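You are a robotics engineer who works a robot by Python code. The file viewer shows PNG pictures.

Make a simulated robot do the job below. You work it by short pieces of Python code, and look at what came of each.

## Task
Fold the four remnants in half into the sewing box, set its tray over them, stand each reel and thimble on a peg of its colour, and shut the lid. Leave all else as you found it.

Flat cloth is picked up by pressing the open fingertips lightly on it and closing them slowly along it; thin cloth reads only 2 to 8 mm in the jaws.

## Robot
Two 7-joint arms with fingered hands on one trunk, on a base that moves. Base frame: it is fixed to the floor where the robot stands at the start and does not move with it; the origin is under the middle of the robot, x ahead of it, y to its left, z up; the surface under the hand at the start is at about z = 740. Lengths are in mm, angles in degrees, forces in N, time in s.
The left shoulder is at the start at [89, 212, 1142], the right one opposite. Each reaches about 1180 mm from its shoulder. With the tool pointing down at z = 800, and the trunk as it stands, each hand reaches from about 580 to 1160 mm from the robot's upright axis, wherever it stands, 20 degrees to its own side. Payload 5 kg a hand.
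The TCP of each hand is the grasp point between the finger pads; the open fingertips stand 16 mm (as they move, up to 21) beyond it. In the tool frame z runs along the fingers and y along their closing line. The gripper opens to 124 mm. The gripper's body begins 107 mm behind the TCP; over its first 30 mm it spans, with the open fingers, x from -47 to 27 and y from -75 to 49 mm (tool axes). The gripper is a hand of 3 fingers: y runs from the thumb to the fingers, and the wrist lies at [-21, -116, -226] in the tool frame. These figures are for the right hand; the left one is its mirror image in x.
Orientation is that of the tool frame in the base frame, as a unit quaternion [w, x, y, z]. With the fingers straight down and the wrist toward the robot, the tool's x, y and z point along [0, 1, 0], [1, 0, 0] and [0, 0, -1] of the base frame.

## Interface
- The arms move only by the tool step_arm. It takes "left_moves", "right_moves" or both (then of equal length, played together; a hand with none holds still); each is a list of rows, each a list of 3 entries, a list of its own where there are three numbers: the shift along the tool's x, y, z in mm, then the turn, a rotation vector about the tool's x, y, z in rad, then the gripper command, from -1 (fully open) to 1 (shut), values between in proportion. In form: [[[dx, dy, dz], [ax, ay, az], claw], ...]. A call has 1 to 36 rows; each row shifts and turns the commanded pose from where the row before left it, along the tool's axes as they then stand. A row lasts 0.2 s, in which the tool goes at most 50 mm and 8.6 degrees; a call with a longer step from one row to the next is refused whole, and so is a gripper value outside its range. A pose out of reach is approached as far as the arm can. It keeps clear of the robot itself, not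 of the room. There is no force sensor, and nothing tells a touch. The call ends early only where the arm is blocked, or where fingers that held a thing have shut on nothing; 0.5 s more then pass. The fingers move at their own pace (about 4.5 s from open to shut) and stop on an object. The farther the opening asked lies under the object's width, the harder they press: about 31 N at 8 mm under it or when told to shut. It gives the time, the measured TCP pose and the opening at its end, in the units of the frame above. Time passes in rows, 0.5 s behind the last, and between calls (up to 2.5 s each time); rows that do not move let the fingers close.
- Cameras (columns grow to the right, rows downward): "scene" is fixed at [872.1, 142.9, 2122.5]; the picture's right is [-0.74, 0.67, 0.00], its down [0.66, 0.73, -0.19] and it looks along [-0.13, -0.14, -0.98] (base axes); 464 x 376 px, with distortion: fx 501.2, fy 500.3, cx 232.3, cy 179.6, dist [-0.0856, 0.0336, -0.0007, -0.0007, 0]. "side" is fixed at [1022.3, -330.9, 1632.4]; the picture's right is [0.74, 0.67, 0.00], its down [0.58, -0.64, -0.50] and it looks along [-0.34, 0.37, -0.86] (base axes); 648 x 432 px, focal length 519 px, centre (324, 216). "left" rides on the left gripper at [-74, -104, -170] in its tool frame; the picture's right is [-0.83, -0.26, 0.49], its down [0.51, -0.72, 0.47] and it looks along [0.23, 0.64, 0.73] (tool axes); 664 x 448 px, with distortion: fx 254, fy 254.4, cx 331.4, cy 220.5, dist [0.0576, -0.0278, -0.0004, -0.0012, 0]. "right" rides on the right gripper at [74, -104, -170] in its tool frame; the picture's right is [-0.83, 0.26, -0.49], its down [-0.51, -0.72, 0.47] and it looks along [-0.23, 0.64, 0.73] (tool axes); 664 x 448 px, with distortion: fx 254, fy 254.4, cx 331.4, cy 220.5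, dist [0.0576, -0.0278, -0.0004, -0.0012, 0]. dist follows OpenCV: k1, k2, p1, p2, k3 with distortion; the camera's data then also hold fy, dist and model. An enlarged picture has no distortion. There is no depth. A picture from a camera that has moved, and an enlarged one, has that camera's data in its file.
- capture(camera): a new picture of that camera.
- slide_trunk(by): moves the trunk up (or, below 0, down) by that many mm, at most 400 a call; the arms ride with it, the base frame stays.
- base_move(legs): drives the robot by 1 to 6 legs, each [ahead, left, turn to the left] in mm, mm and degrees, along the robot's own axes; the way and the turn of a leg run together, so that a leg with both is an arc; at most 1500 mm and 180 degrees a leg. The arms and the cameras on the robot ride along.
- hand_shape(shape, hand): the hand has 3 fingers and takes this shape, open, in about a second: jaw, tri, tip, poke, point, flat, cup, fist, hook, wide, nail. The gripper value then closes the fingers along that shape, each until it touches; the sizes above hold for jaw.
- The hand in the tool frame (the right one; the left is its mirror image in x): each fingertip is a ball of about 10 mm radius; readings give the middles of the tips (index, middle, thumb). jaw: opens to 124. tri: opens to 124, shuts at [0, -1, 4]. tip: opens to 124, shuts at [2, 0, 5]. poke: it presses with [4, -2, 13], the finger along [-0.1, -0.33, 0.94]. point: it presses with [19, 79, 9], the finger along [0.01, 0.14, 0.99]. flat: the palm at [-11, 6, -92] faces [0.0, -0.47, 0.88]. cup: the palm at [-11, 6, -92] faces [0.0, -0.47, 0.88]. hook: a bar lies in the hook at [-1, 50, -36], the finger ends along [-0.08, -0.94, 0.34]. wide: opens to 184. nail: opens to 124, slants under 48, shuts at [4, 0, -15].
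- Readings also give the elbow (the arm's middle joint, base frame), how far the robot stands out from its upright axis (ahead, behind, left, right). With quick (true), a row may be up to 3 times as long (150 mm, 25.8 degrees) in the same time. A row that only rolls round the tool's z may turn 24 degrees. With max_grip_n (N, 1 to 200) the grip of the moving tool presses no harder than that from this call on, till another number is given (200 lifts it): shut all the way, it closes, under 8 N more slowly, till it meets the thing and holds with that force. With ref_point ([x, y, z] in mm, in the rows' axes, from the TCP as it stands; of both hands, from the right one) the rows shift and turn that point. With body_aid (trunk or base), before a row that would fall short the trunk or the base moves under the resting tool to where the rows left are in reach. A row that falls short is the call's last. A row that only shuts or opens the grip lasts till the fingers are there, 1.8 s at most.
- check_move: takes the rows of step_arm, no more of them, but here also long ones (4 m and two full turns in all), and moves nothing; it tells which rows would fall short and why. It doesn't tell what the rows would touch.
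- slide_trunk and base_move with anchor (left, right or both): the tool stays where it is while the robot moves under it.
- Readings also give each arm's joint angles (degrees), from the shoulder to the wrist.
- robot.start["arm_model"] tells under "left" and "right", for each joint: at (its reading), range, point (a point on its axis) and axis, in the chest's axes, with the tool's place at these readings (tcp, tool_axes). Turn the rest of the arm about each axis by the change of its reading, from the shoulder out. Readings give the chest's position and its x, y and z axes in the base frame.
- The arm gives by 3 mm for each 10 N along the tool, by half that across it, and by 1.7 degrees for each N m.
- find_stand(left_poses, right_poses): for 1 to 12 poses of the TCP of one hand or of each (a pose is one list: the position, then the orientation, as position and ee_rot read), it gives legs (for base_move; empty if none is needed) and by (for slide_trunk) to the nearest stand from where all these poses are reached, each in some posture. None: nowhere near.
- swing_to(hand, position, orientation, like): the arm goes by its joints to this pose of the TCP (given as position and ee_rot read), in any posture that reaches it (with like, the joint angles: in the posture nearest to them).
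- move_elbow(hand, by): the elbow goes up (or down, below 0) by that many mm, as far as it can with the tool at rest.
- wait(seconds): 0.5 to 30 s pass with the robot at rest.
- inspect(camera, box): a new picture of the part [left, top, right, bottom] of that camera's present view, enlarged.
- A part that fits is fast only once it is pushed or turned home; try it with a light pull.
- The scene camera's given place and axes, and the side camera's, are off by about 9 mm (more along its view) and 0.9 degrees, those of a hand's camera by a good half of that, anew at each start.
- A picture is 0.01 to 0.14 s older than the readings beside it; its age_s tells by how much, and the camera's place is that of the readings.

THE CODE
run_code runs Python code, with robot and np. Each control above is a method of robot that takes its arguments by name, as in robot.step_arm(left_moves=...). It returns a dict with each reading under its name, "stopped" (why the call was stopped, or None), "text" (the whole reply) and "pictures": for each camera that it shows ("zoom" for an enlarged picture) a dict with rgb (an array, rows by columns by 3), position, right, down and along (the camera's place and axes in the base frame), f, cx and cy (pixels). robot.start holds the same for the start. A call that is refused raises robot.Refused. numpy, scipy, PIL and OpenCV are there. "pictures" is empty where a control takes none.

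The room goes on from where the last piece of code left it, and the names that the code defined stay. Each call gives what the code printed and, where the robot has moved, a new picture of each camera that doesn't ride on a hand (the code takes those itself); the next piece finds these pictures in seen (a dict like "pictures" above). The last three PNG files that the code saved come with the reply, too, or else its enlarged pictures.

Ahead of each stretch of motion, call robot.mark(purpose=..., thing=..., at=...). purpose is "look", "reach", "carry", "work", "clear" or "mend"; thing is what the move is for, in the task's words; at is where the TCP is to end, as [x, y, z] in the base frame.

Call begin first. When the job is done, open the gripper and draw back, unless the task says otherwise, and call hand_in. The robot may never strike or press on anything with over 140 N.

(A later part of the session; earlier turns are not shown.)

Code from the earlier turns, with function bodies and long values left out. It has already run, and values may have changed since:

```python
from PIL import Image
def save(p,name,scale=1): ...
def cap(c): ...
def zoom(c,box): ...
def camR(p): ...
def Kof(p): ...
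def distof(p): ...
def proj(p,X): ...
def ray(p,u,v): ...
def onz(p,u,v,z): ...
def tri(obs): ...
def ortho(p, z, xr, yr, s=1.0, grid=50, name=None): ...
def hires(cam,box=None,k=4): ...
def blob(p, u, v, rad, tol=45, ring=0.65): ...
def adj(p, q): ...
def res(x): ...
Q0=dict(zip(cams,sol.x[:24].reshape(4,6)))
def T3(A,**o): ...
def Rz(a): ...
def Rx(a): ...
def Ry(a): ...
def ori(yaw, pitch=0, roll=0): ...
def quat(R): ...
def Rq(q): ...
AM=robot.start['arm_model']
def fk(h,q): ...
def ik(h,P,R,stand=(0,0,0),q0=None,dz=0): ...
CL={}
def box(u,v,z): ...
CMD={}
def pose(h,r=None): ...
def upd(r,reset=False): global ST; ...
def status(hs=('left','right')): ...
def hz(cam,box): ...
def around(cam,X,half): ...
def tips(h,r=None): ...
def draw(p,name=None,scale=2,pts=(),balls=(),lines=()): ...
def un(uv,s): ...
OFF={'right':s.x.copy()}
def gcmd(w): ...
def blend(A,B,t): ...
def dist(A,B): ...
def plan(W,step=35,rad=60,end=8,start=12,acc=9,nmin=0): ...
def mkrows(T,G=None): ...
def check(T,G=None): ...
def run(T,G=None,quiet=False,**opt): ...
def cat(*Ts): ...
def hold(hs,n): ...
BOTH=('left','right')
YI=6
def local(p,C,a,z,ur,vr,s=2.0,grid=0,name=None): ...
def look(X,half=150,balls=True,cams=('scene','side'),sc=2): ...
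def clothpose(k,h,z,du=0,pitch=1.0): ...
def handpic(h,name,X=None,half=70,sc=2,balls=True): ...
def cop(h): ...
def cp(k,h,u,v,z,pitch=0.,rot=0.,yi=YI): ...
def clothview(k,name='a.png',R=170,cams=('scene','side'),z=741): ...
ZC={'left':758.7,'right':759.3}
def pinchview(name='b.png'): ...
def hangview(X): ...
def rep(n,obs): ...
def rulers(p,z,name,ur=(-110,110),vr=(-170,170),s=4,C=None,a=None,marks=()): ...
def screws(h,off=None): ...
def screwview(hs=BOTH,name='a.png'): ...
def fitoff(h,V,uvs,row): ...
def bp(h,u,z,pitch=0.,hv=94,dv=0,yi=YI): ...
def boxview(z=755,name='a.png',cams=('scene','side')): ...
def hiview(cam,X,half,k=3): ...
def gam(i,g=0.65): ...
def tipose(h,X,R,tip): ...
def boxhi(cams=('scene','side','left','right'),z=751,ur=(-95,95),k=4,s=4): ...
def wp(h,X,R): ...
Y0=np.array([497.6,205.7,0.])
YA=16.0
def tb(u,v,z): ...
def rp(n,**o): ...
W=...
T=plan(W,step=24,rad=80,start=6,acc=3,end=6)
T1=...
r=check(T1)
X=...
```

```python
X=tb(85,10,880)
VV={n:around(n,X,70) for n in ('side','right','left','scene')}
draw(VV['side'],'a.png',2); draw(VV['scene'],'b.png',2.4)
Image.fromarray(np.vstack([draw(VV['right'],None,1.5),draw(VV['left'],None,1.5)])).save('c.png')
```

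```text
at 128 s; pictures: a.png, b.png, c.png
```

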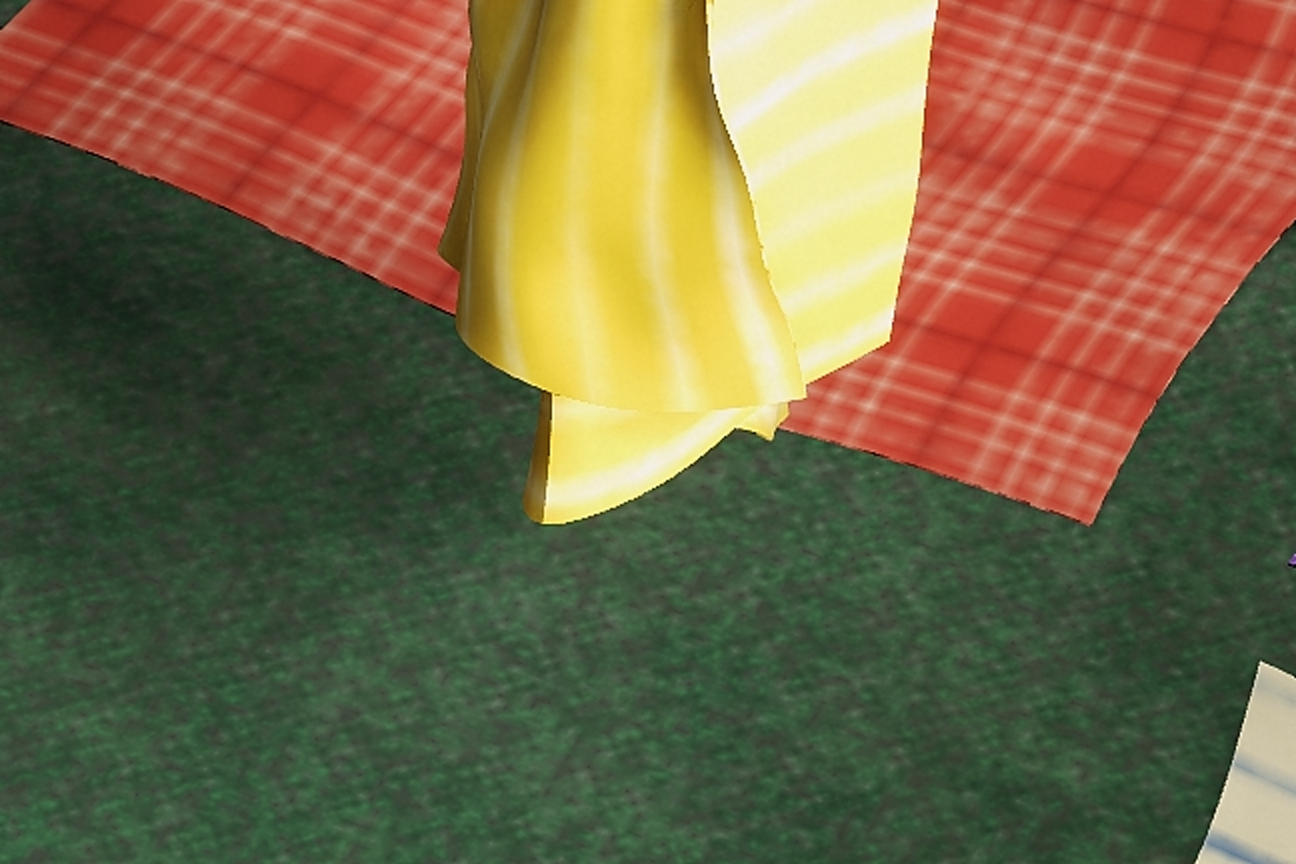

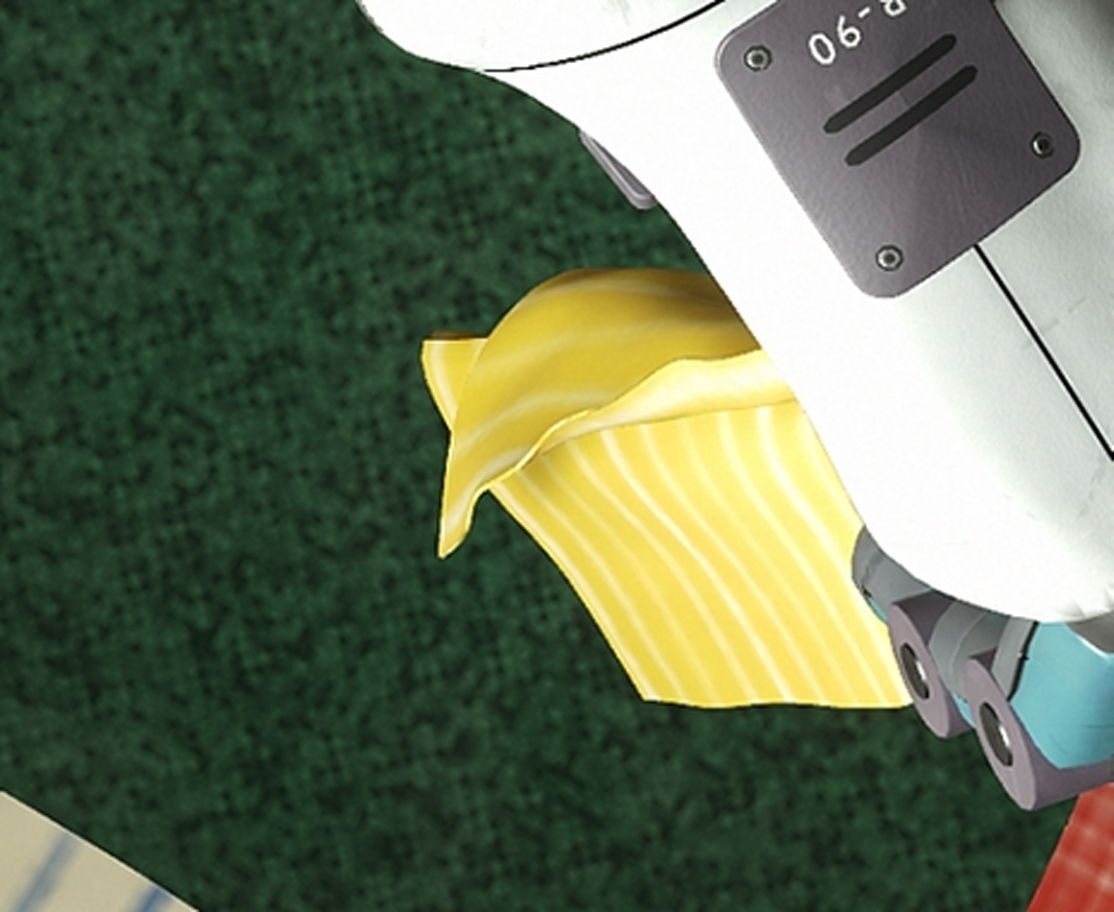

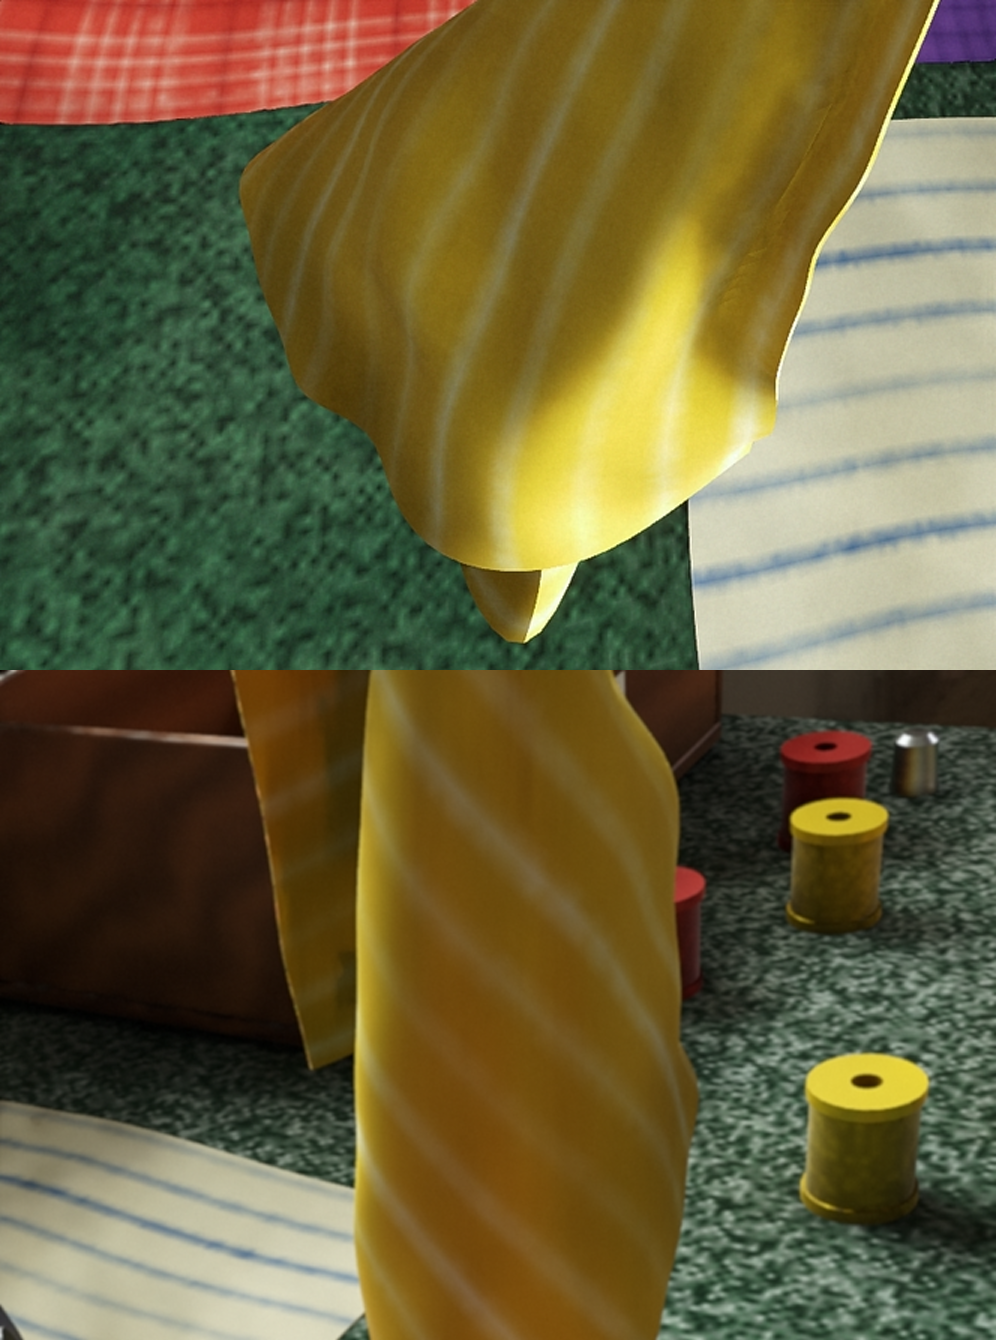

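```python
K3=rp('K3',side=un((890,341),2),scene=un((644,698),2.4),left=un((311,1069-670),1.5))
K0=rp('K0',side=un((806,397),2),scene=un((442,557),2.4),right=un((752,447),1.5))
rp('lowfold',side=un((543,522),2),scene=un((424,342),2.4),right=un((524,642),1.5))
def epi(c1,uv,c2,poly):
    # point of the polyline in camera c2 that lies on the ray of uv in c1
    best=None; poly=np.array(poly,float)
    for a,b in zip(poly[:-1],poly[1:]):
        for t in np.linspace(0,1,60):
            X,e=tri([(VV[c1],*uv),(VV[c2],*(a+(b-a)*t))])
            if best is None or e.sum()<best[1].sum(): best=(X,e)
    print(Rz(YA).T@(best[0]-Y0),best[1]); return best[0]
epi('side',un((918,180),2),'left',[un(p,1.5) for p in [(311,399),(280,260),(255,110),(233,0)]])
epi('side',un((806,384),2),'scene',[un(p,2.4) for p in [(644,698),(560,565),(490,483)]])
epi('side',un((700,455),2),'scene',[un(p,2.4) for p in [(644,698),(560,565),(490,483),(430,380)]])
```

```text
K3 [111.99  44.24 879.78] [1.37 1.37 0.78]
K0 [118.74  -3.38 920.32] [4.16 1.66 5.55]
lowfold [ 82.8  -20.56 890.92] [3.75 1.73 5.33]
[111.64  50.77 911.33] [0.03 0.03]
[105.17  25.35 886.17] [0.01 0.01]
[ 96.6    2.64 887.27] [0.03 0.03]
at 128 s; pictures: none, as the robot has not moved
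```

```python
LG=ori(YA-26,0,-66); GP=tb(111,37,898)
T=plan({'left':[wp('left',tb(125,160,915),ori(YA-28,4,-58)),wp('left',GP+Rz(YA)@[6,40,6],LG)]},step=30,rad=60); r=check(T)
if 'every row' in r['text']:
    robot.mark(purpose='mend',thing='yellow remnant',at=[float(x) for x in GP])
    run(T,gcmd(22))
    VV={n:around(n,GP,70) for n in ('side','left','scene')}
    for n,f in zip(VV,'abc'): draw(VV[n],f+'.png',1.8,pts=[GP,K3])
```

```text
12 rows: every row is in reach
left fingertips at the last pose, as now bent (base frame): [[616.0, 298.0, 911.0], [618.0, 307.0, 888.0], [561.0, 312.0, 904.0]]
t 130.4 stopped None base [-53.1, -36.5, 11.4] chest [16.6, -19.0, 1152.7]
  left [590.2 309.6 905.2] meas-cmd [ 0.56 -0.37 -1.2 ] rot [ 0.22 -0.01  0.03] gap 22.6 tips [[-7.7, 21.1, 4.2], [16.1, 20.8, 3.9], [-0.1, -22.5, 3.1]] q [96.0, 68.0, -75.0, 100.0, 149.0, -41.0, -6.0]
at 131 s; pictures: scene, side, a.png, b.png, c.png
```

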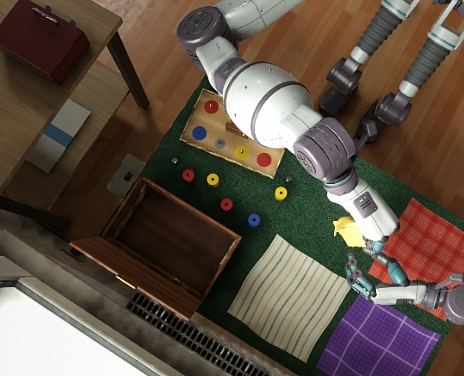

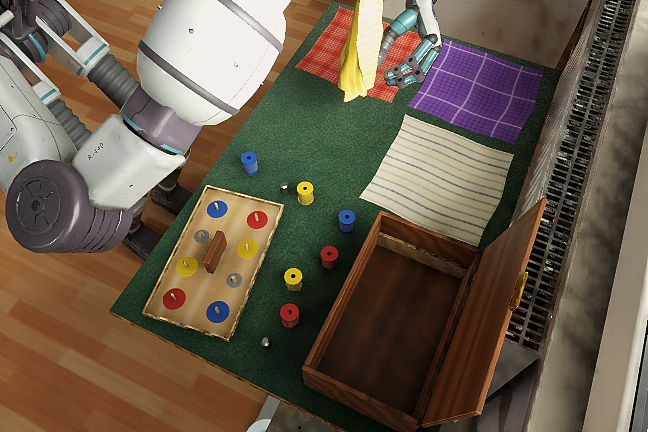

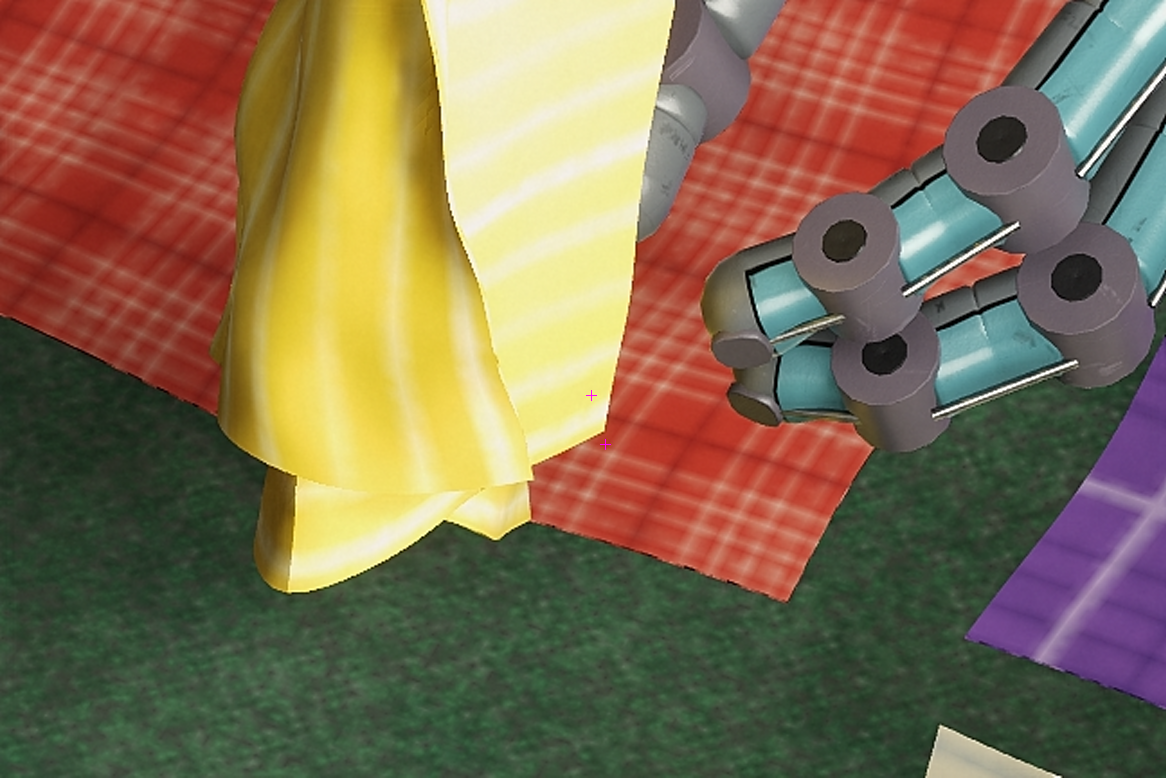

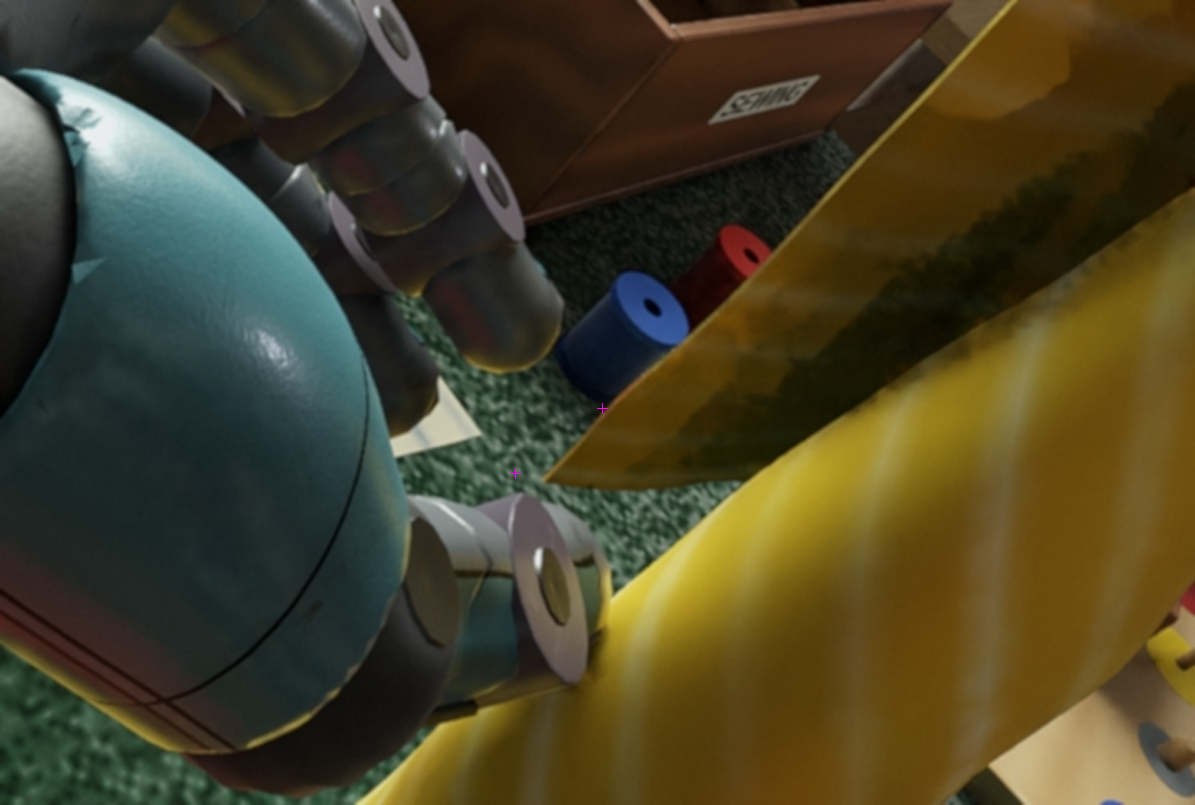

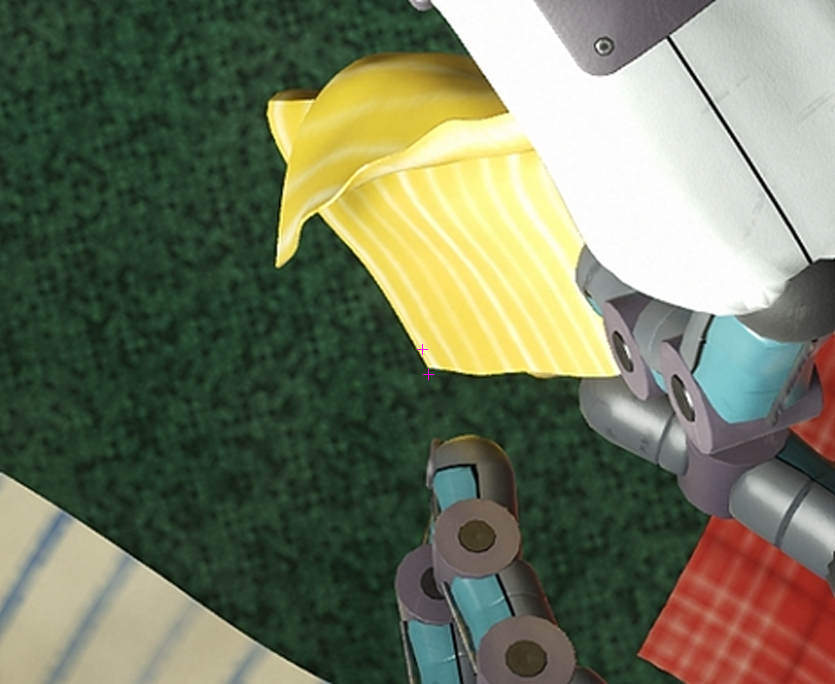

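```python
GP=tb(110,37,899)
robot.mark(purpose='mend',thing='yellow remnant',at=[float(x) for x in GP])
T=plan({'left':[wp('left',tb(115,52,902),LG),wp('left',GP,LG)]},step=9,end=4,rad=10); T=cat(T,{'left':[T['left'][-1]]})
run(T,[gcmd(22)]*(len(T['left'])-1)+[1])
VV={n:around(n,GP,70) for n in ('side','left','scene')}
for n,f in zip(VV,'abc'): draw(VV[n],f+'.png',1.8)
print(np.linalg.norm(pose('left')[0]+OFF['left']-pose('right')[0]-OFF['right']),Rz(YA).T@(pose('right')[0]+OFF['right']-Y0))
```

```text
t 134.0 stopped None base [-53.1, -36.4, 11.4] chest [16.8, -18.6, 1152.2]
  left [594.2 270.3 900.1] meas-cmd [ 0.26  0.71 -1.3 ] rot [ 0.22 -0.06  0.25] gap 0.0 tips [[-10.6, 3.4, 4.7], [15.5, 1.5, 2.9], [2.1, -7.1, 4.1]] q [93.0, 66.0, -72.0, 102.0, 144.0, -37.0, -2.0]
216.69402391390489 [  96.06   34.98 1113.9 ]
at 134 s; pictures: scene, side, a.png, b.png, c.png
```

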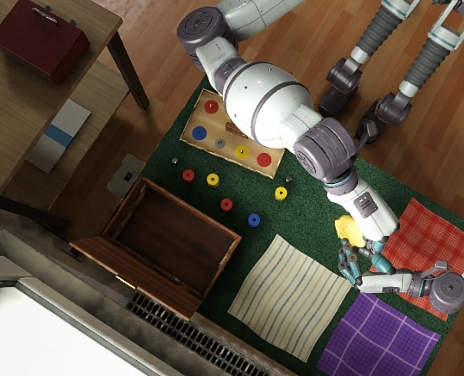

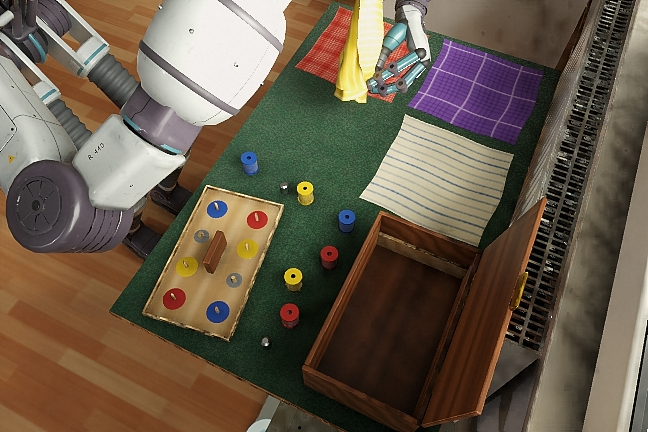

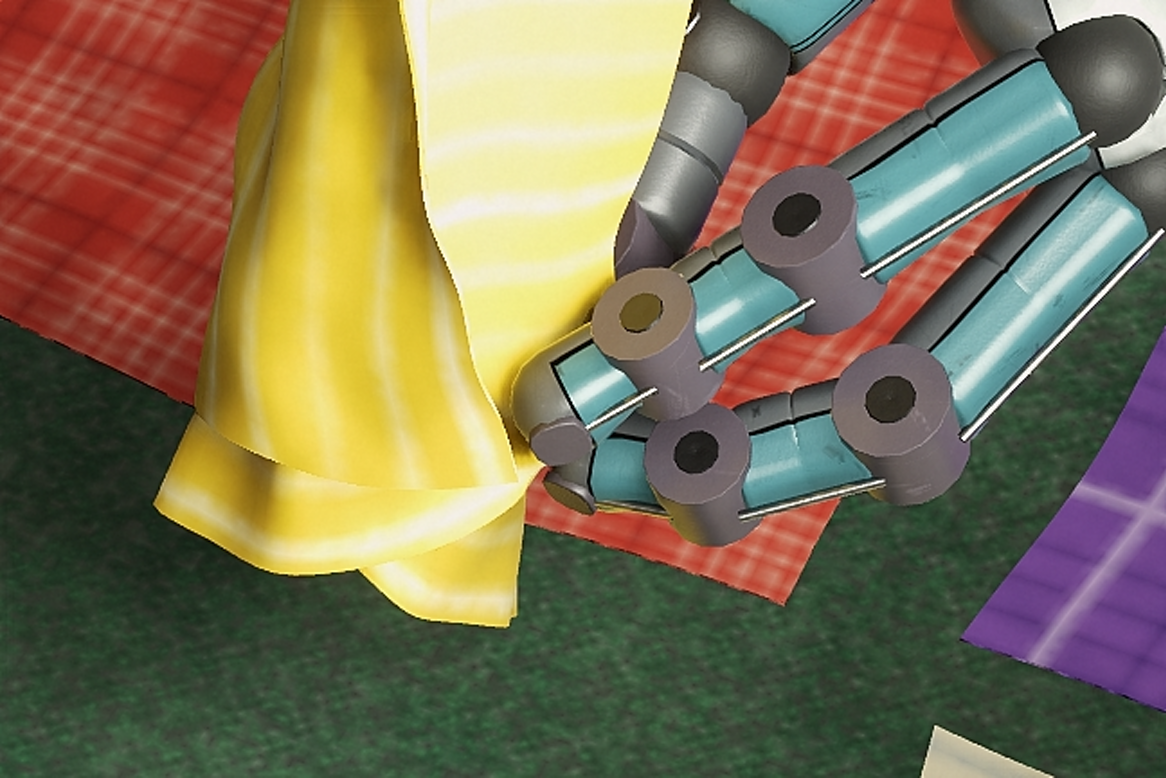

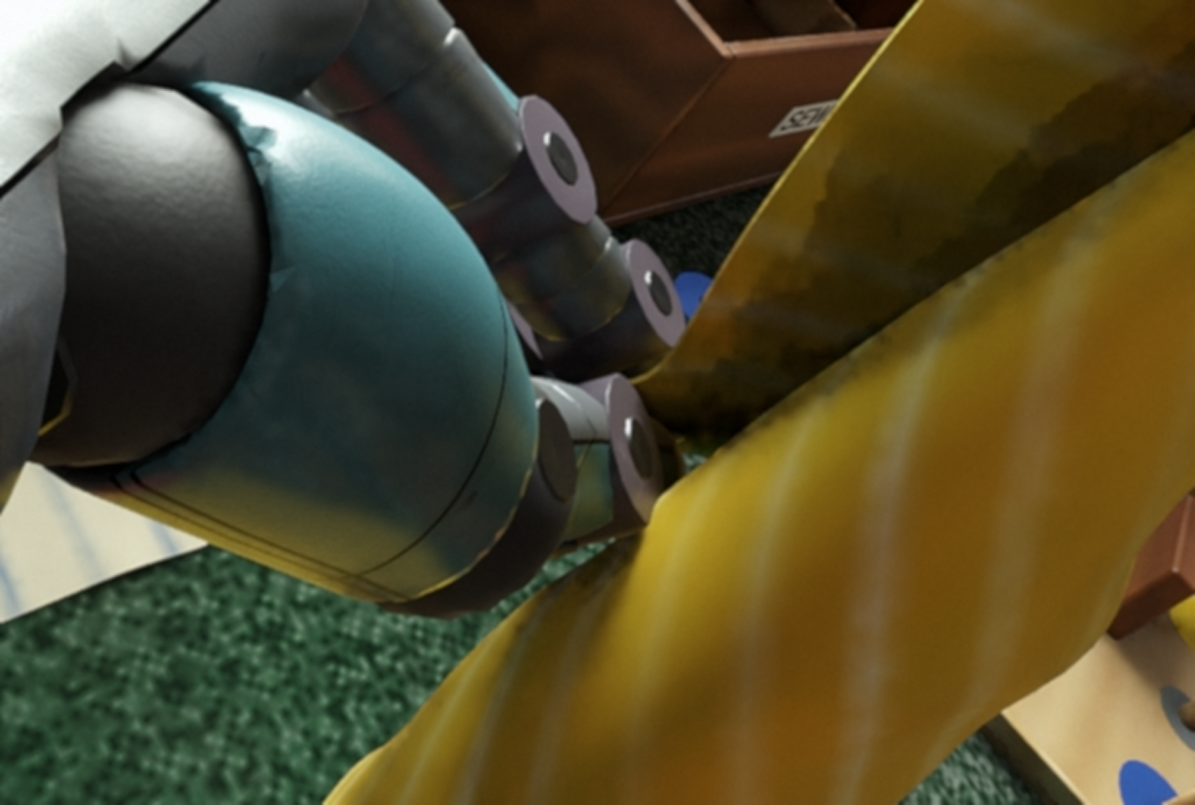

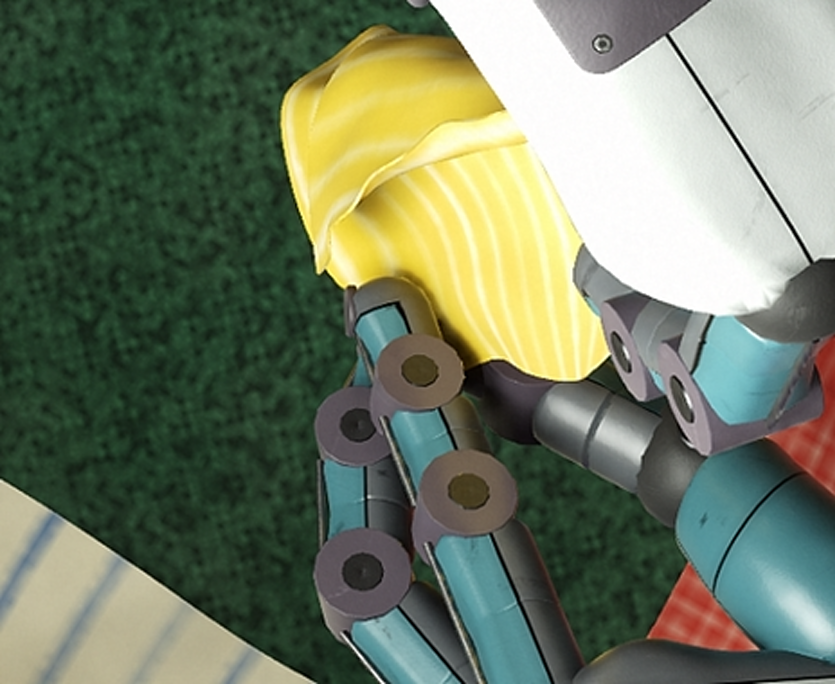

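```python
W={'left':[wp('left',tb(150,10,990),ori(YA-55,6,-35)),wp('left',tb(108,-70,1012),ori(YA-86,10,-4))],
   'right':[wp('right',tb(5,0,1095),ori(YA+72,15,4)),wp('right',tb(-99,-70,1012),ori(YA+84,10,0))]}
T=plan(W,step=24,rad=80,start=6,acc=3,end=6); r=check(T)
print([round(np.linalg.norm(a[0]+OFF['left']-b[0]-OFF['right'])) for a,b in zip(T['left'],T['right'])])
if 'every row' in r['text']:
    robot.mark(purpose='mend',thing='yellow remnant',at=[float(x) for x in T['left'][-1][0]])
    run(T)
    X=tb(0,-70,890)
    for cam,n in (('scene','a.png'),('side','b.png')): draw(around(cam,X,190),n,2)
    Image.fromarray(np.vstack([draw(adj(cap(h),Q0[h]),None,1.5) for h in BOTH])).save('c.png')
```

```text
28 rows: every row is in reach
left fingertips at the last pose, as now bent (base frame): [[614.0, 159.0, 1009.0], [637.0, 168.0, 1009.0], [622.0, 173.0, 1009.0]]
right fingertips at the last pose, as now bent (base frame): [[414.0, 116.0, 1009.0], [440.0, 121.0, 1009.0], [427.0, 108.0, 1008.0]]
[215, 212, 208, 203, 198, 192, 186, 181, 177, 175, 174, 174, 175, 176, 177, 179, 180, 183, 185, 188, 191, 194, 197, 200, 203, 204, 206, 207]
t 142.7 stopped None base [-53.1, -36.5, 11.4] chest [16.4, -18.9, 1153.5]
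  left [ 620.6  164.7 1012.6] meas-cmd [-0.91 -1.48 -1.8 ] rot [0.07 0.12 0.  ] gap 0.0 tips [[-9.7, 4.2, 5.5], [14.4, 3.7, 2.2], [2.6, -4.7, 3.1]] q [116.0, 48.0, -72.0, 103.0, 114.0, -64.0, -29.0]
  right [ 424.2  115.9 1013.4] meas-cmd [ 2.27 -0.52 -0.2 ] rot [ 0.16 -0.38 -0.25] gap 0.0 tips [[8.2, 1.3, 4.5], [-17.6, 1.5, 4.5], [-3.9, -8.0, 3.1]] q [101.0, 39.0, -54.0, 131.0, 92.0, -70.0, -2.0]
at 144 s; pictures: scene, side, a.png, b.png, c.png
```

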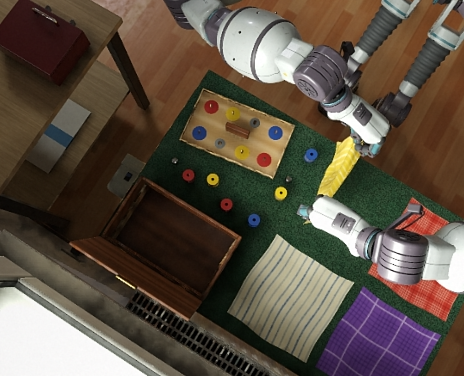

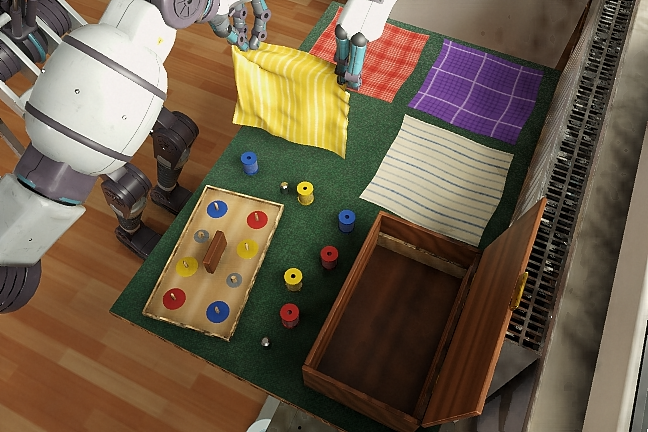

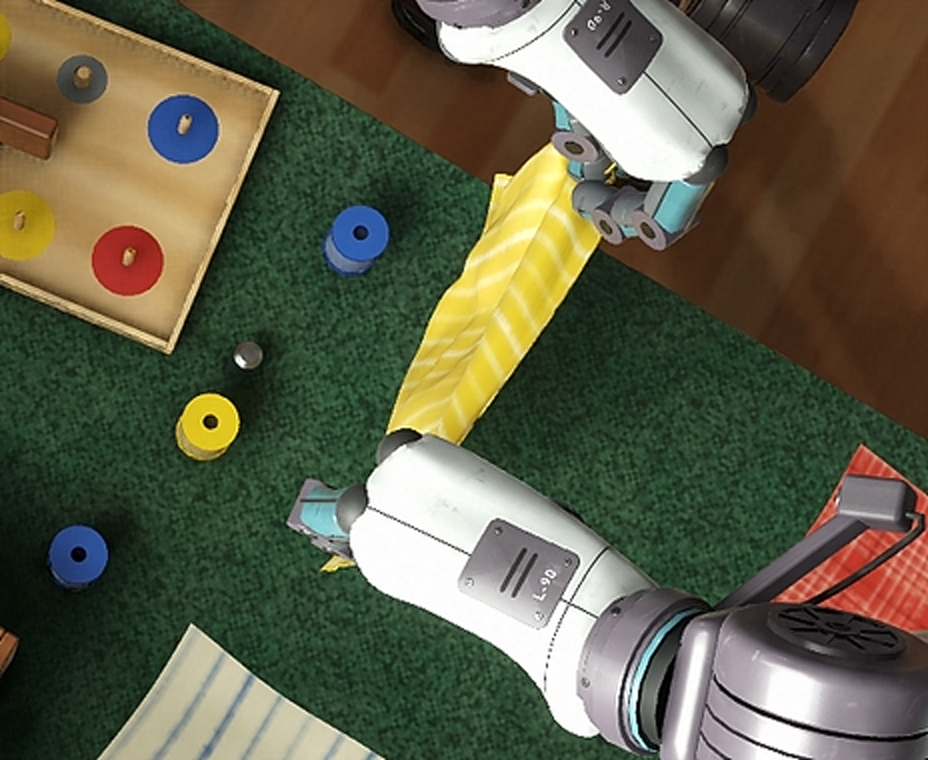

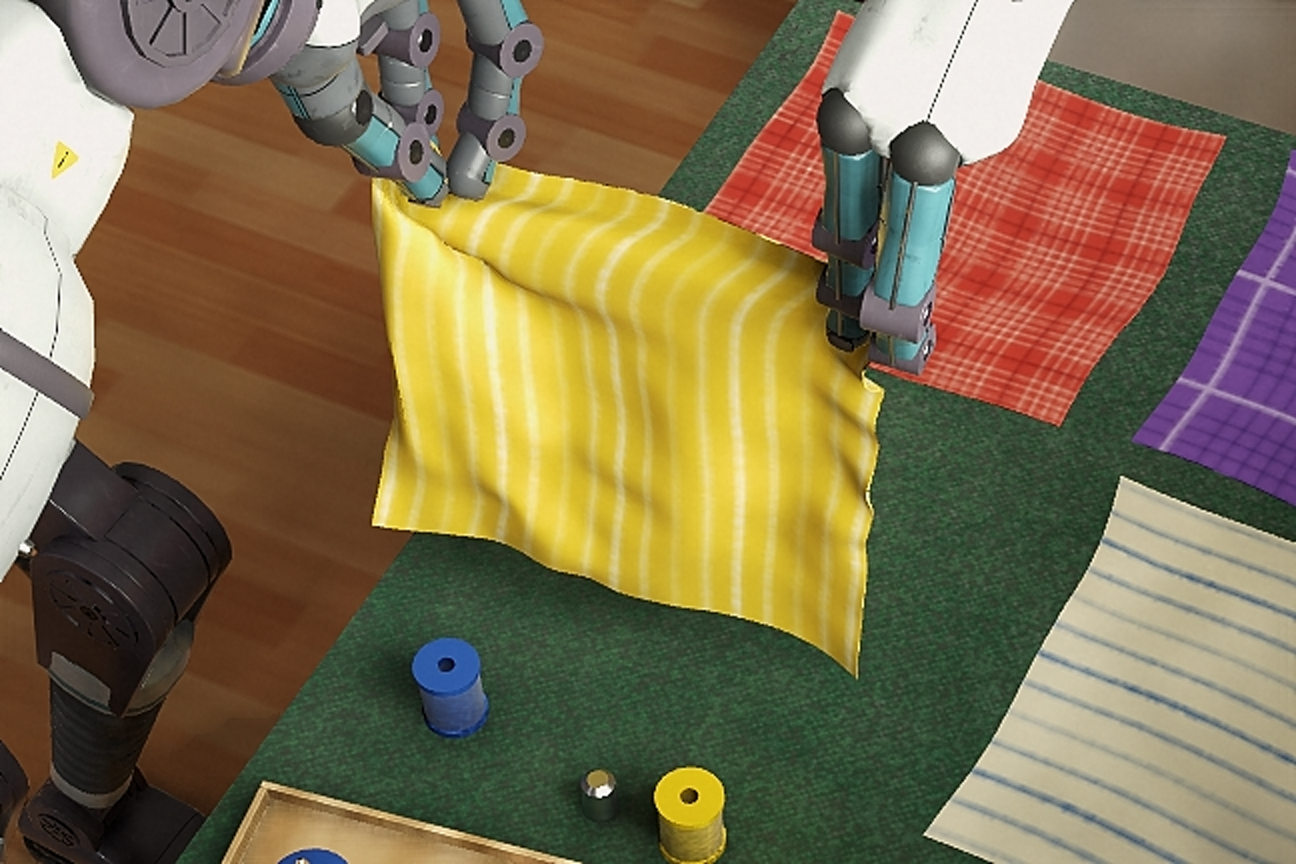

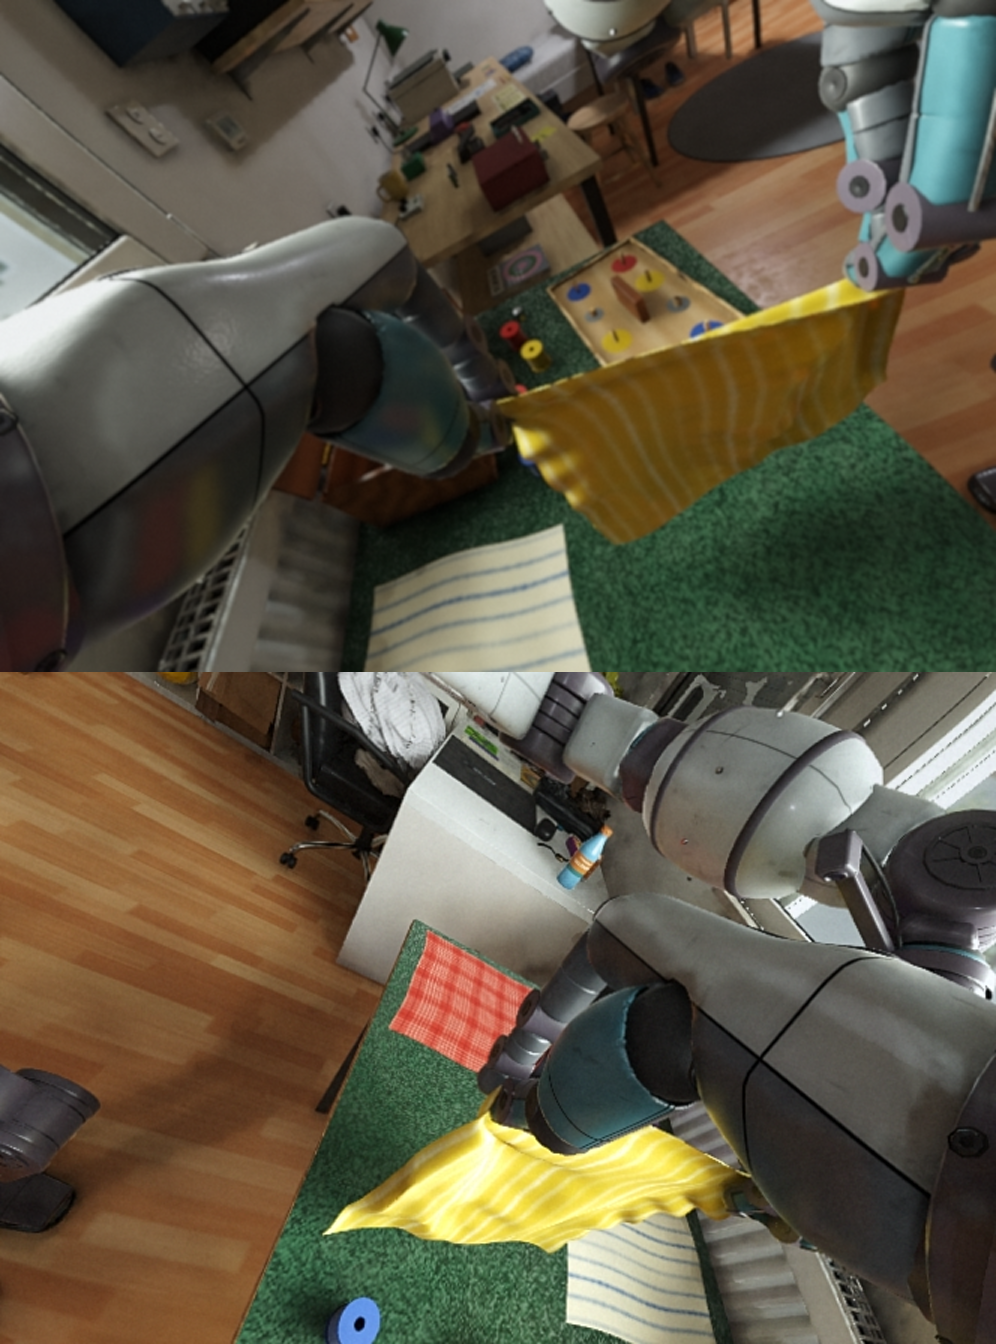

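```python
import inspect as _ins
status()
p=cap('side'); save(p['rgb'],'a.png') if False else None
```

```text
t 142.7 stopped None base [-53.1, -36.5, 11.4] chest [16.4, -18.9, 1153.5]
  left [ 620.6  164.7 1012.6] meas-cmd [-0.91 -1.48 -1.8 ] rot [0.07 0.12 0.  ] gap 0.0 tips [[-9.7, 4.2, 5.5], [14.4, 3.7, 2.2], [2.6, -4.7, 3.1]] q [116.0, 48.0, -72.0, 103.0, 114.0, -64.0, -29.0]
  right [ 424.2  115.9 1013.4] meas-cmd [ 2.27 -0.52 -0.2 ] rot [ 0.16 -0.38 -0.25] gap 0.0 tips [[8.2, 1.3, 4.5], [-17.6, 1.5, 4.5], [-3.9, -8.0, 3.1]] q [101.0, 39.0, -54.0, 131.0, 92.0, -70.0, -2.0]
at 144 s; pictures: none, as the robot has not moved
```

```python
draw(adj(cap('side'),Q0['side']),'a.png',2); draw(adj(cap('scene'),Q0['scene']),'b.png',2.5)
Image.fromarray(np.vstack([draw(adj(cap(h),Q0[h]),None,1.5) for h in BOTH])).save('c.png')
print(CL, YI, ZC)
```

```text
{'y': (array([516.02, 221.4 , 740.68]), 10.8), 'w': (array([774.41, 289.89, 740.84]), 16.0), 'r': (array([418.12, 468.32, 740.76]), 16.0), 'p': (array([694.61, 551.79, 740.83]), 16.0)} 6 {'left': 758.7, 'right': 759.3}
at 144 s; pictures: a.png, b.png, c.png
```

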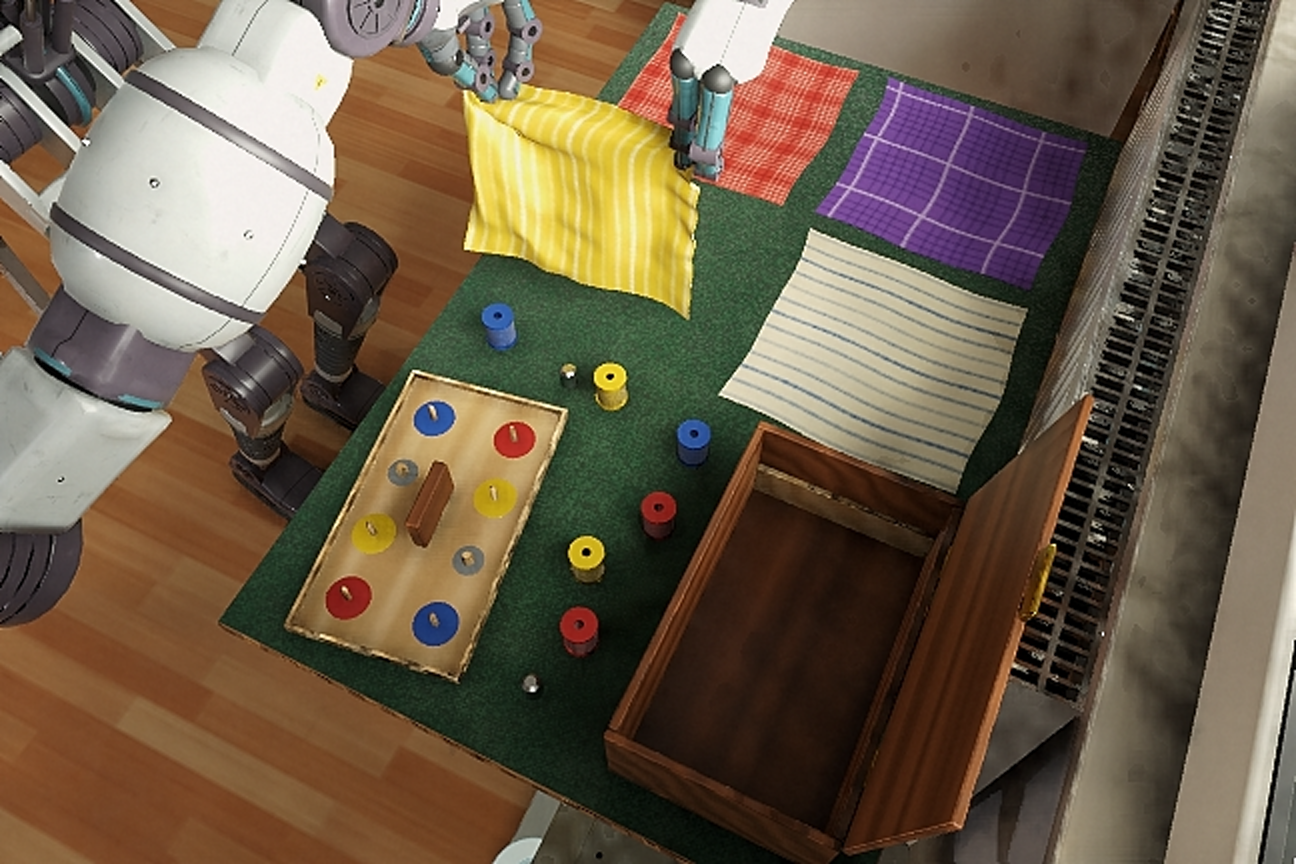

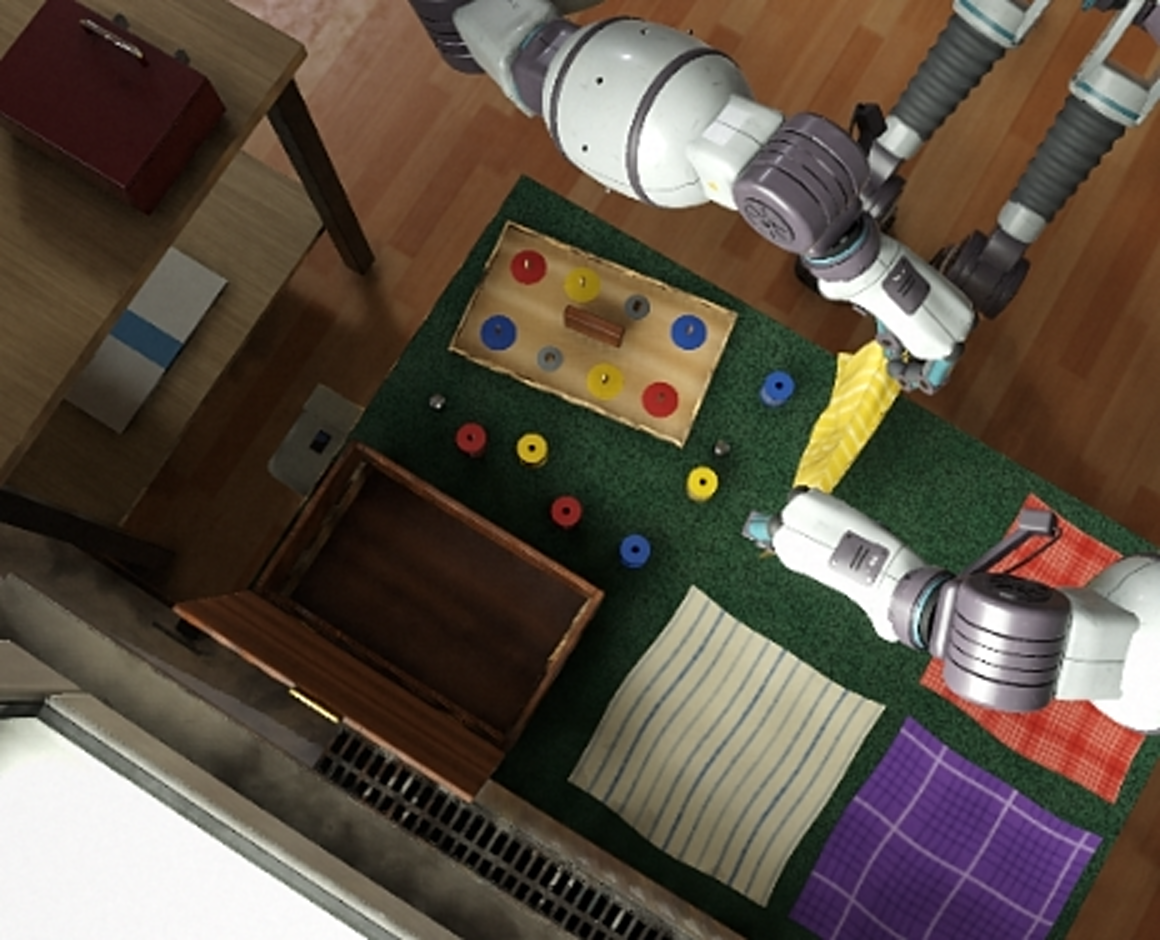

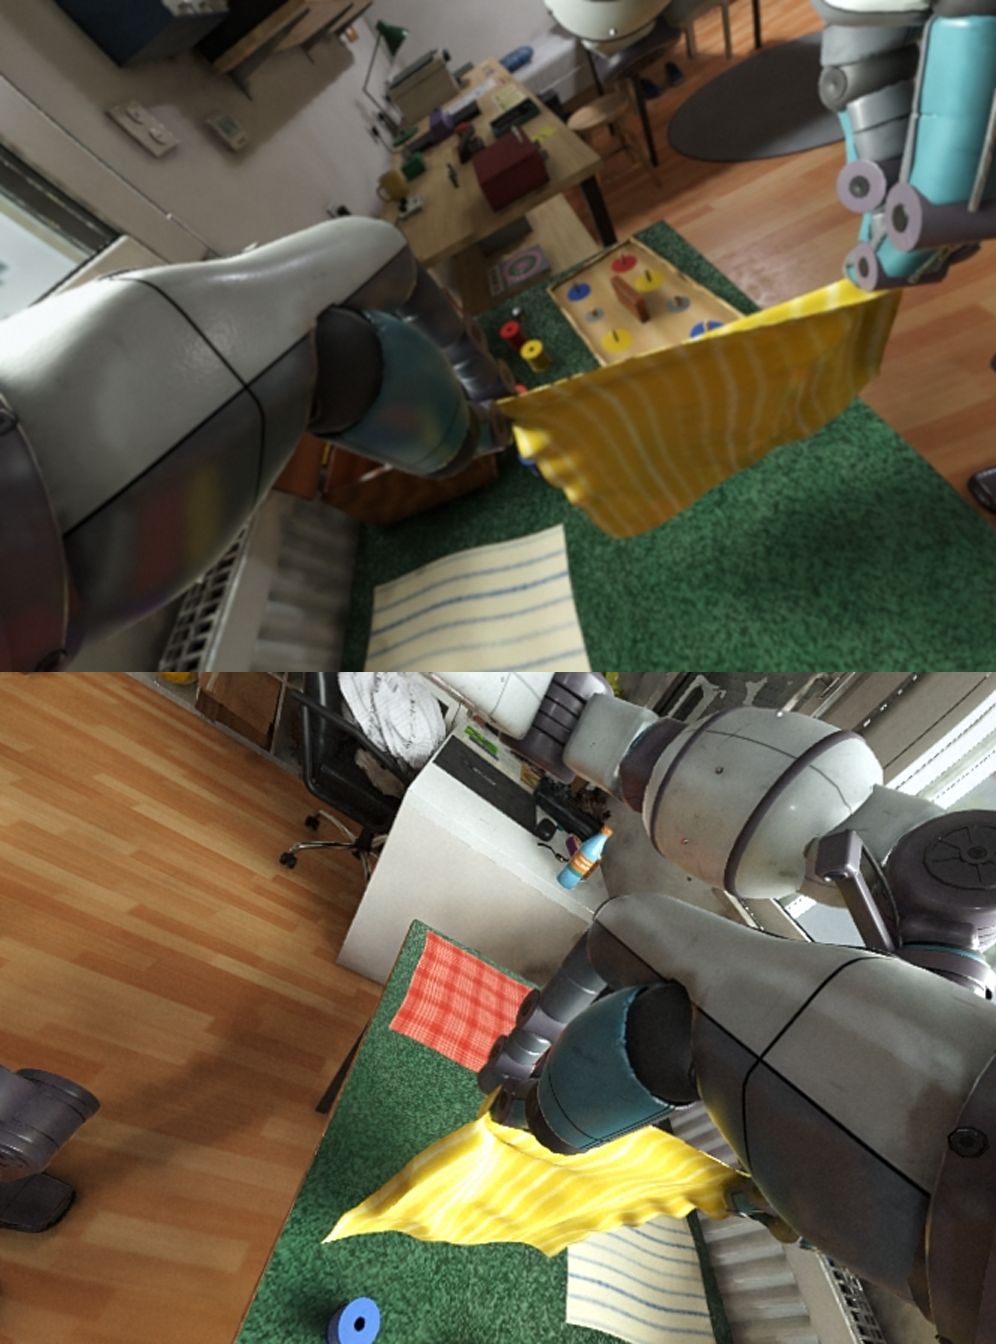

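```python
print([AM[h]['range'] for h in BOTH])
VV={c:adj(cap(c),Q0[c]) for c in ('side','scene','left','right')}
rp('bottom far',side=un((689,317),2),left=un((615,537),1.5))
rp('bottom near',side=un((464,250),2),right=un((325,1243-672),1.5))
RL=ori(YA-86,10,-4); RR=ori(YA+84,10,0)
def both(v,z,du=0,sp=0): return {'left':wp('left',tb(106.5+du-sp,v,z-Y0[2]),RL),'right':wp('right',tb(-97.5+du+sp,v,z-Y0[2]),RR)}
print(Y0, CMD['left'][0], both(-70,1012)['left'][0], CMD['right'][0], both(-70,1012)['right'][0])
```

```text
[[[-66.0, 170.0], [-23.0, 147.0], [-147.0, 147.0], [2.0, 144.0], [-164.0, 164.0], [-115.0, 115.0], [-172.0, 172.0]], [[-66.0, 170.0], [-23.0, 147.0], [-147.0, 147.0], [2.0, 144.0], [-164.0, 164.0], [-115.0, 115.0], [-172.0, 172.0]]]
bottom far [105.03 -69.95 782.81] [0.68 0.68]
bottom near [-123.31 -115.73  821.55] [5.87 5.87]
[497.6 205.7   0. ] [ 621.51  166.18 1014.4 ] [ 620.07  165.77 1014.4 ] [ 421.93  116.42 1013.6 ] [ 423.37  116.84 1013.6 ]
at 144 s; pictures: none, as the robot has not moved
```

```python
VV={'side':around('side',tb(0,-80,880),190),'scene':around('scene',tb(0,-80,880),190),'left':around('left',tb(0,-70,850),200),'right':around('right',tb(0,-70,850),200)}
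draw(VV['side'],'a.png',2); draw(VV['scene'],'b.png',2)
Image.fromarray(np.vstack([draw(VV[h],None,1.5) for h in BOTH])).save('c.png')
```

```text
at 144 s; pictures: a.png, b.png, c.png
```

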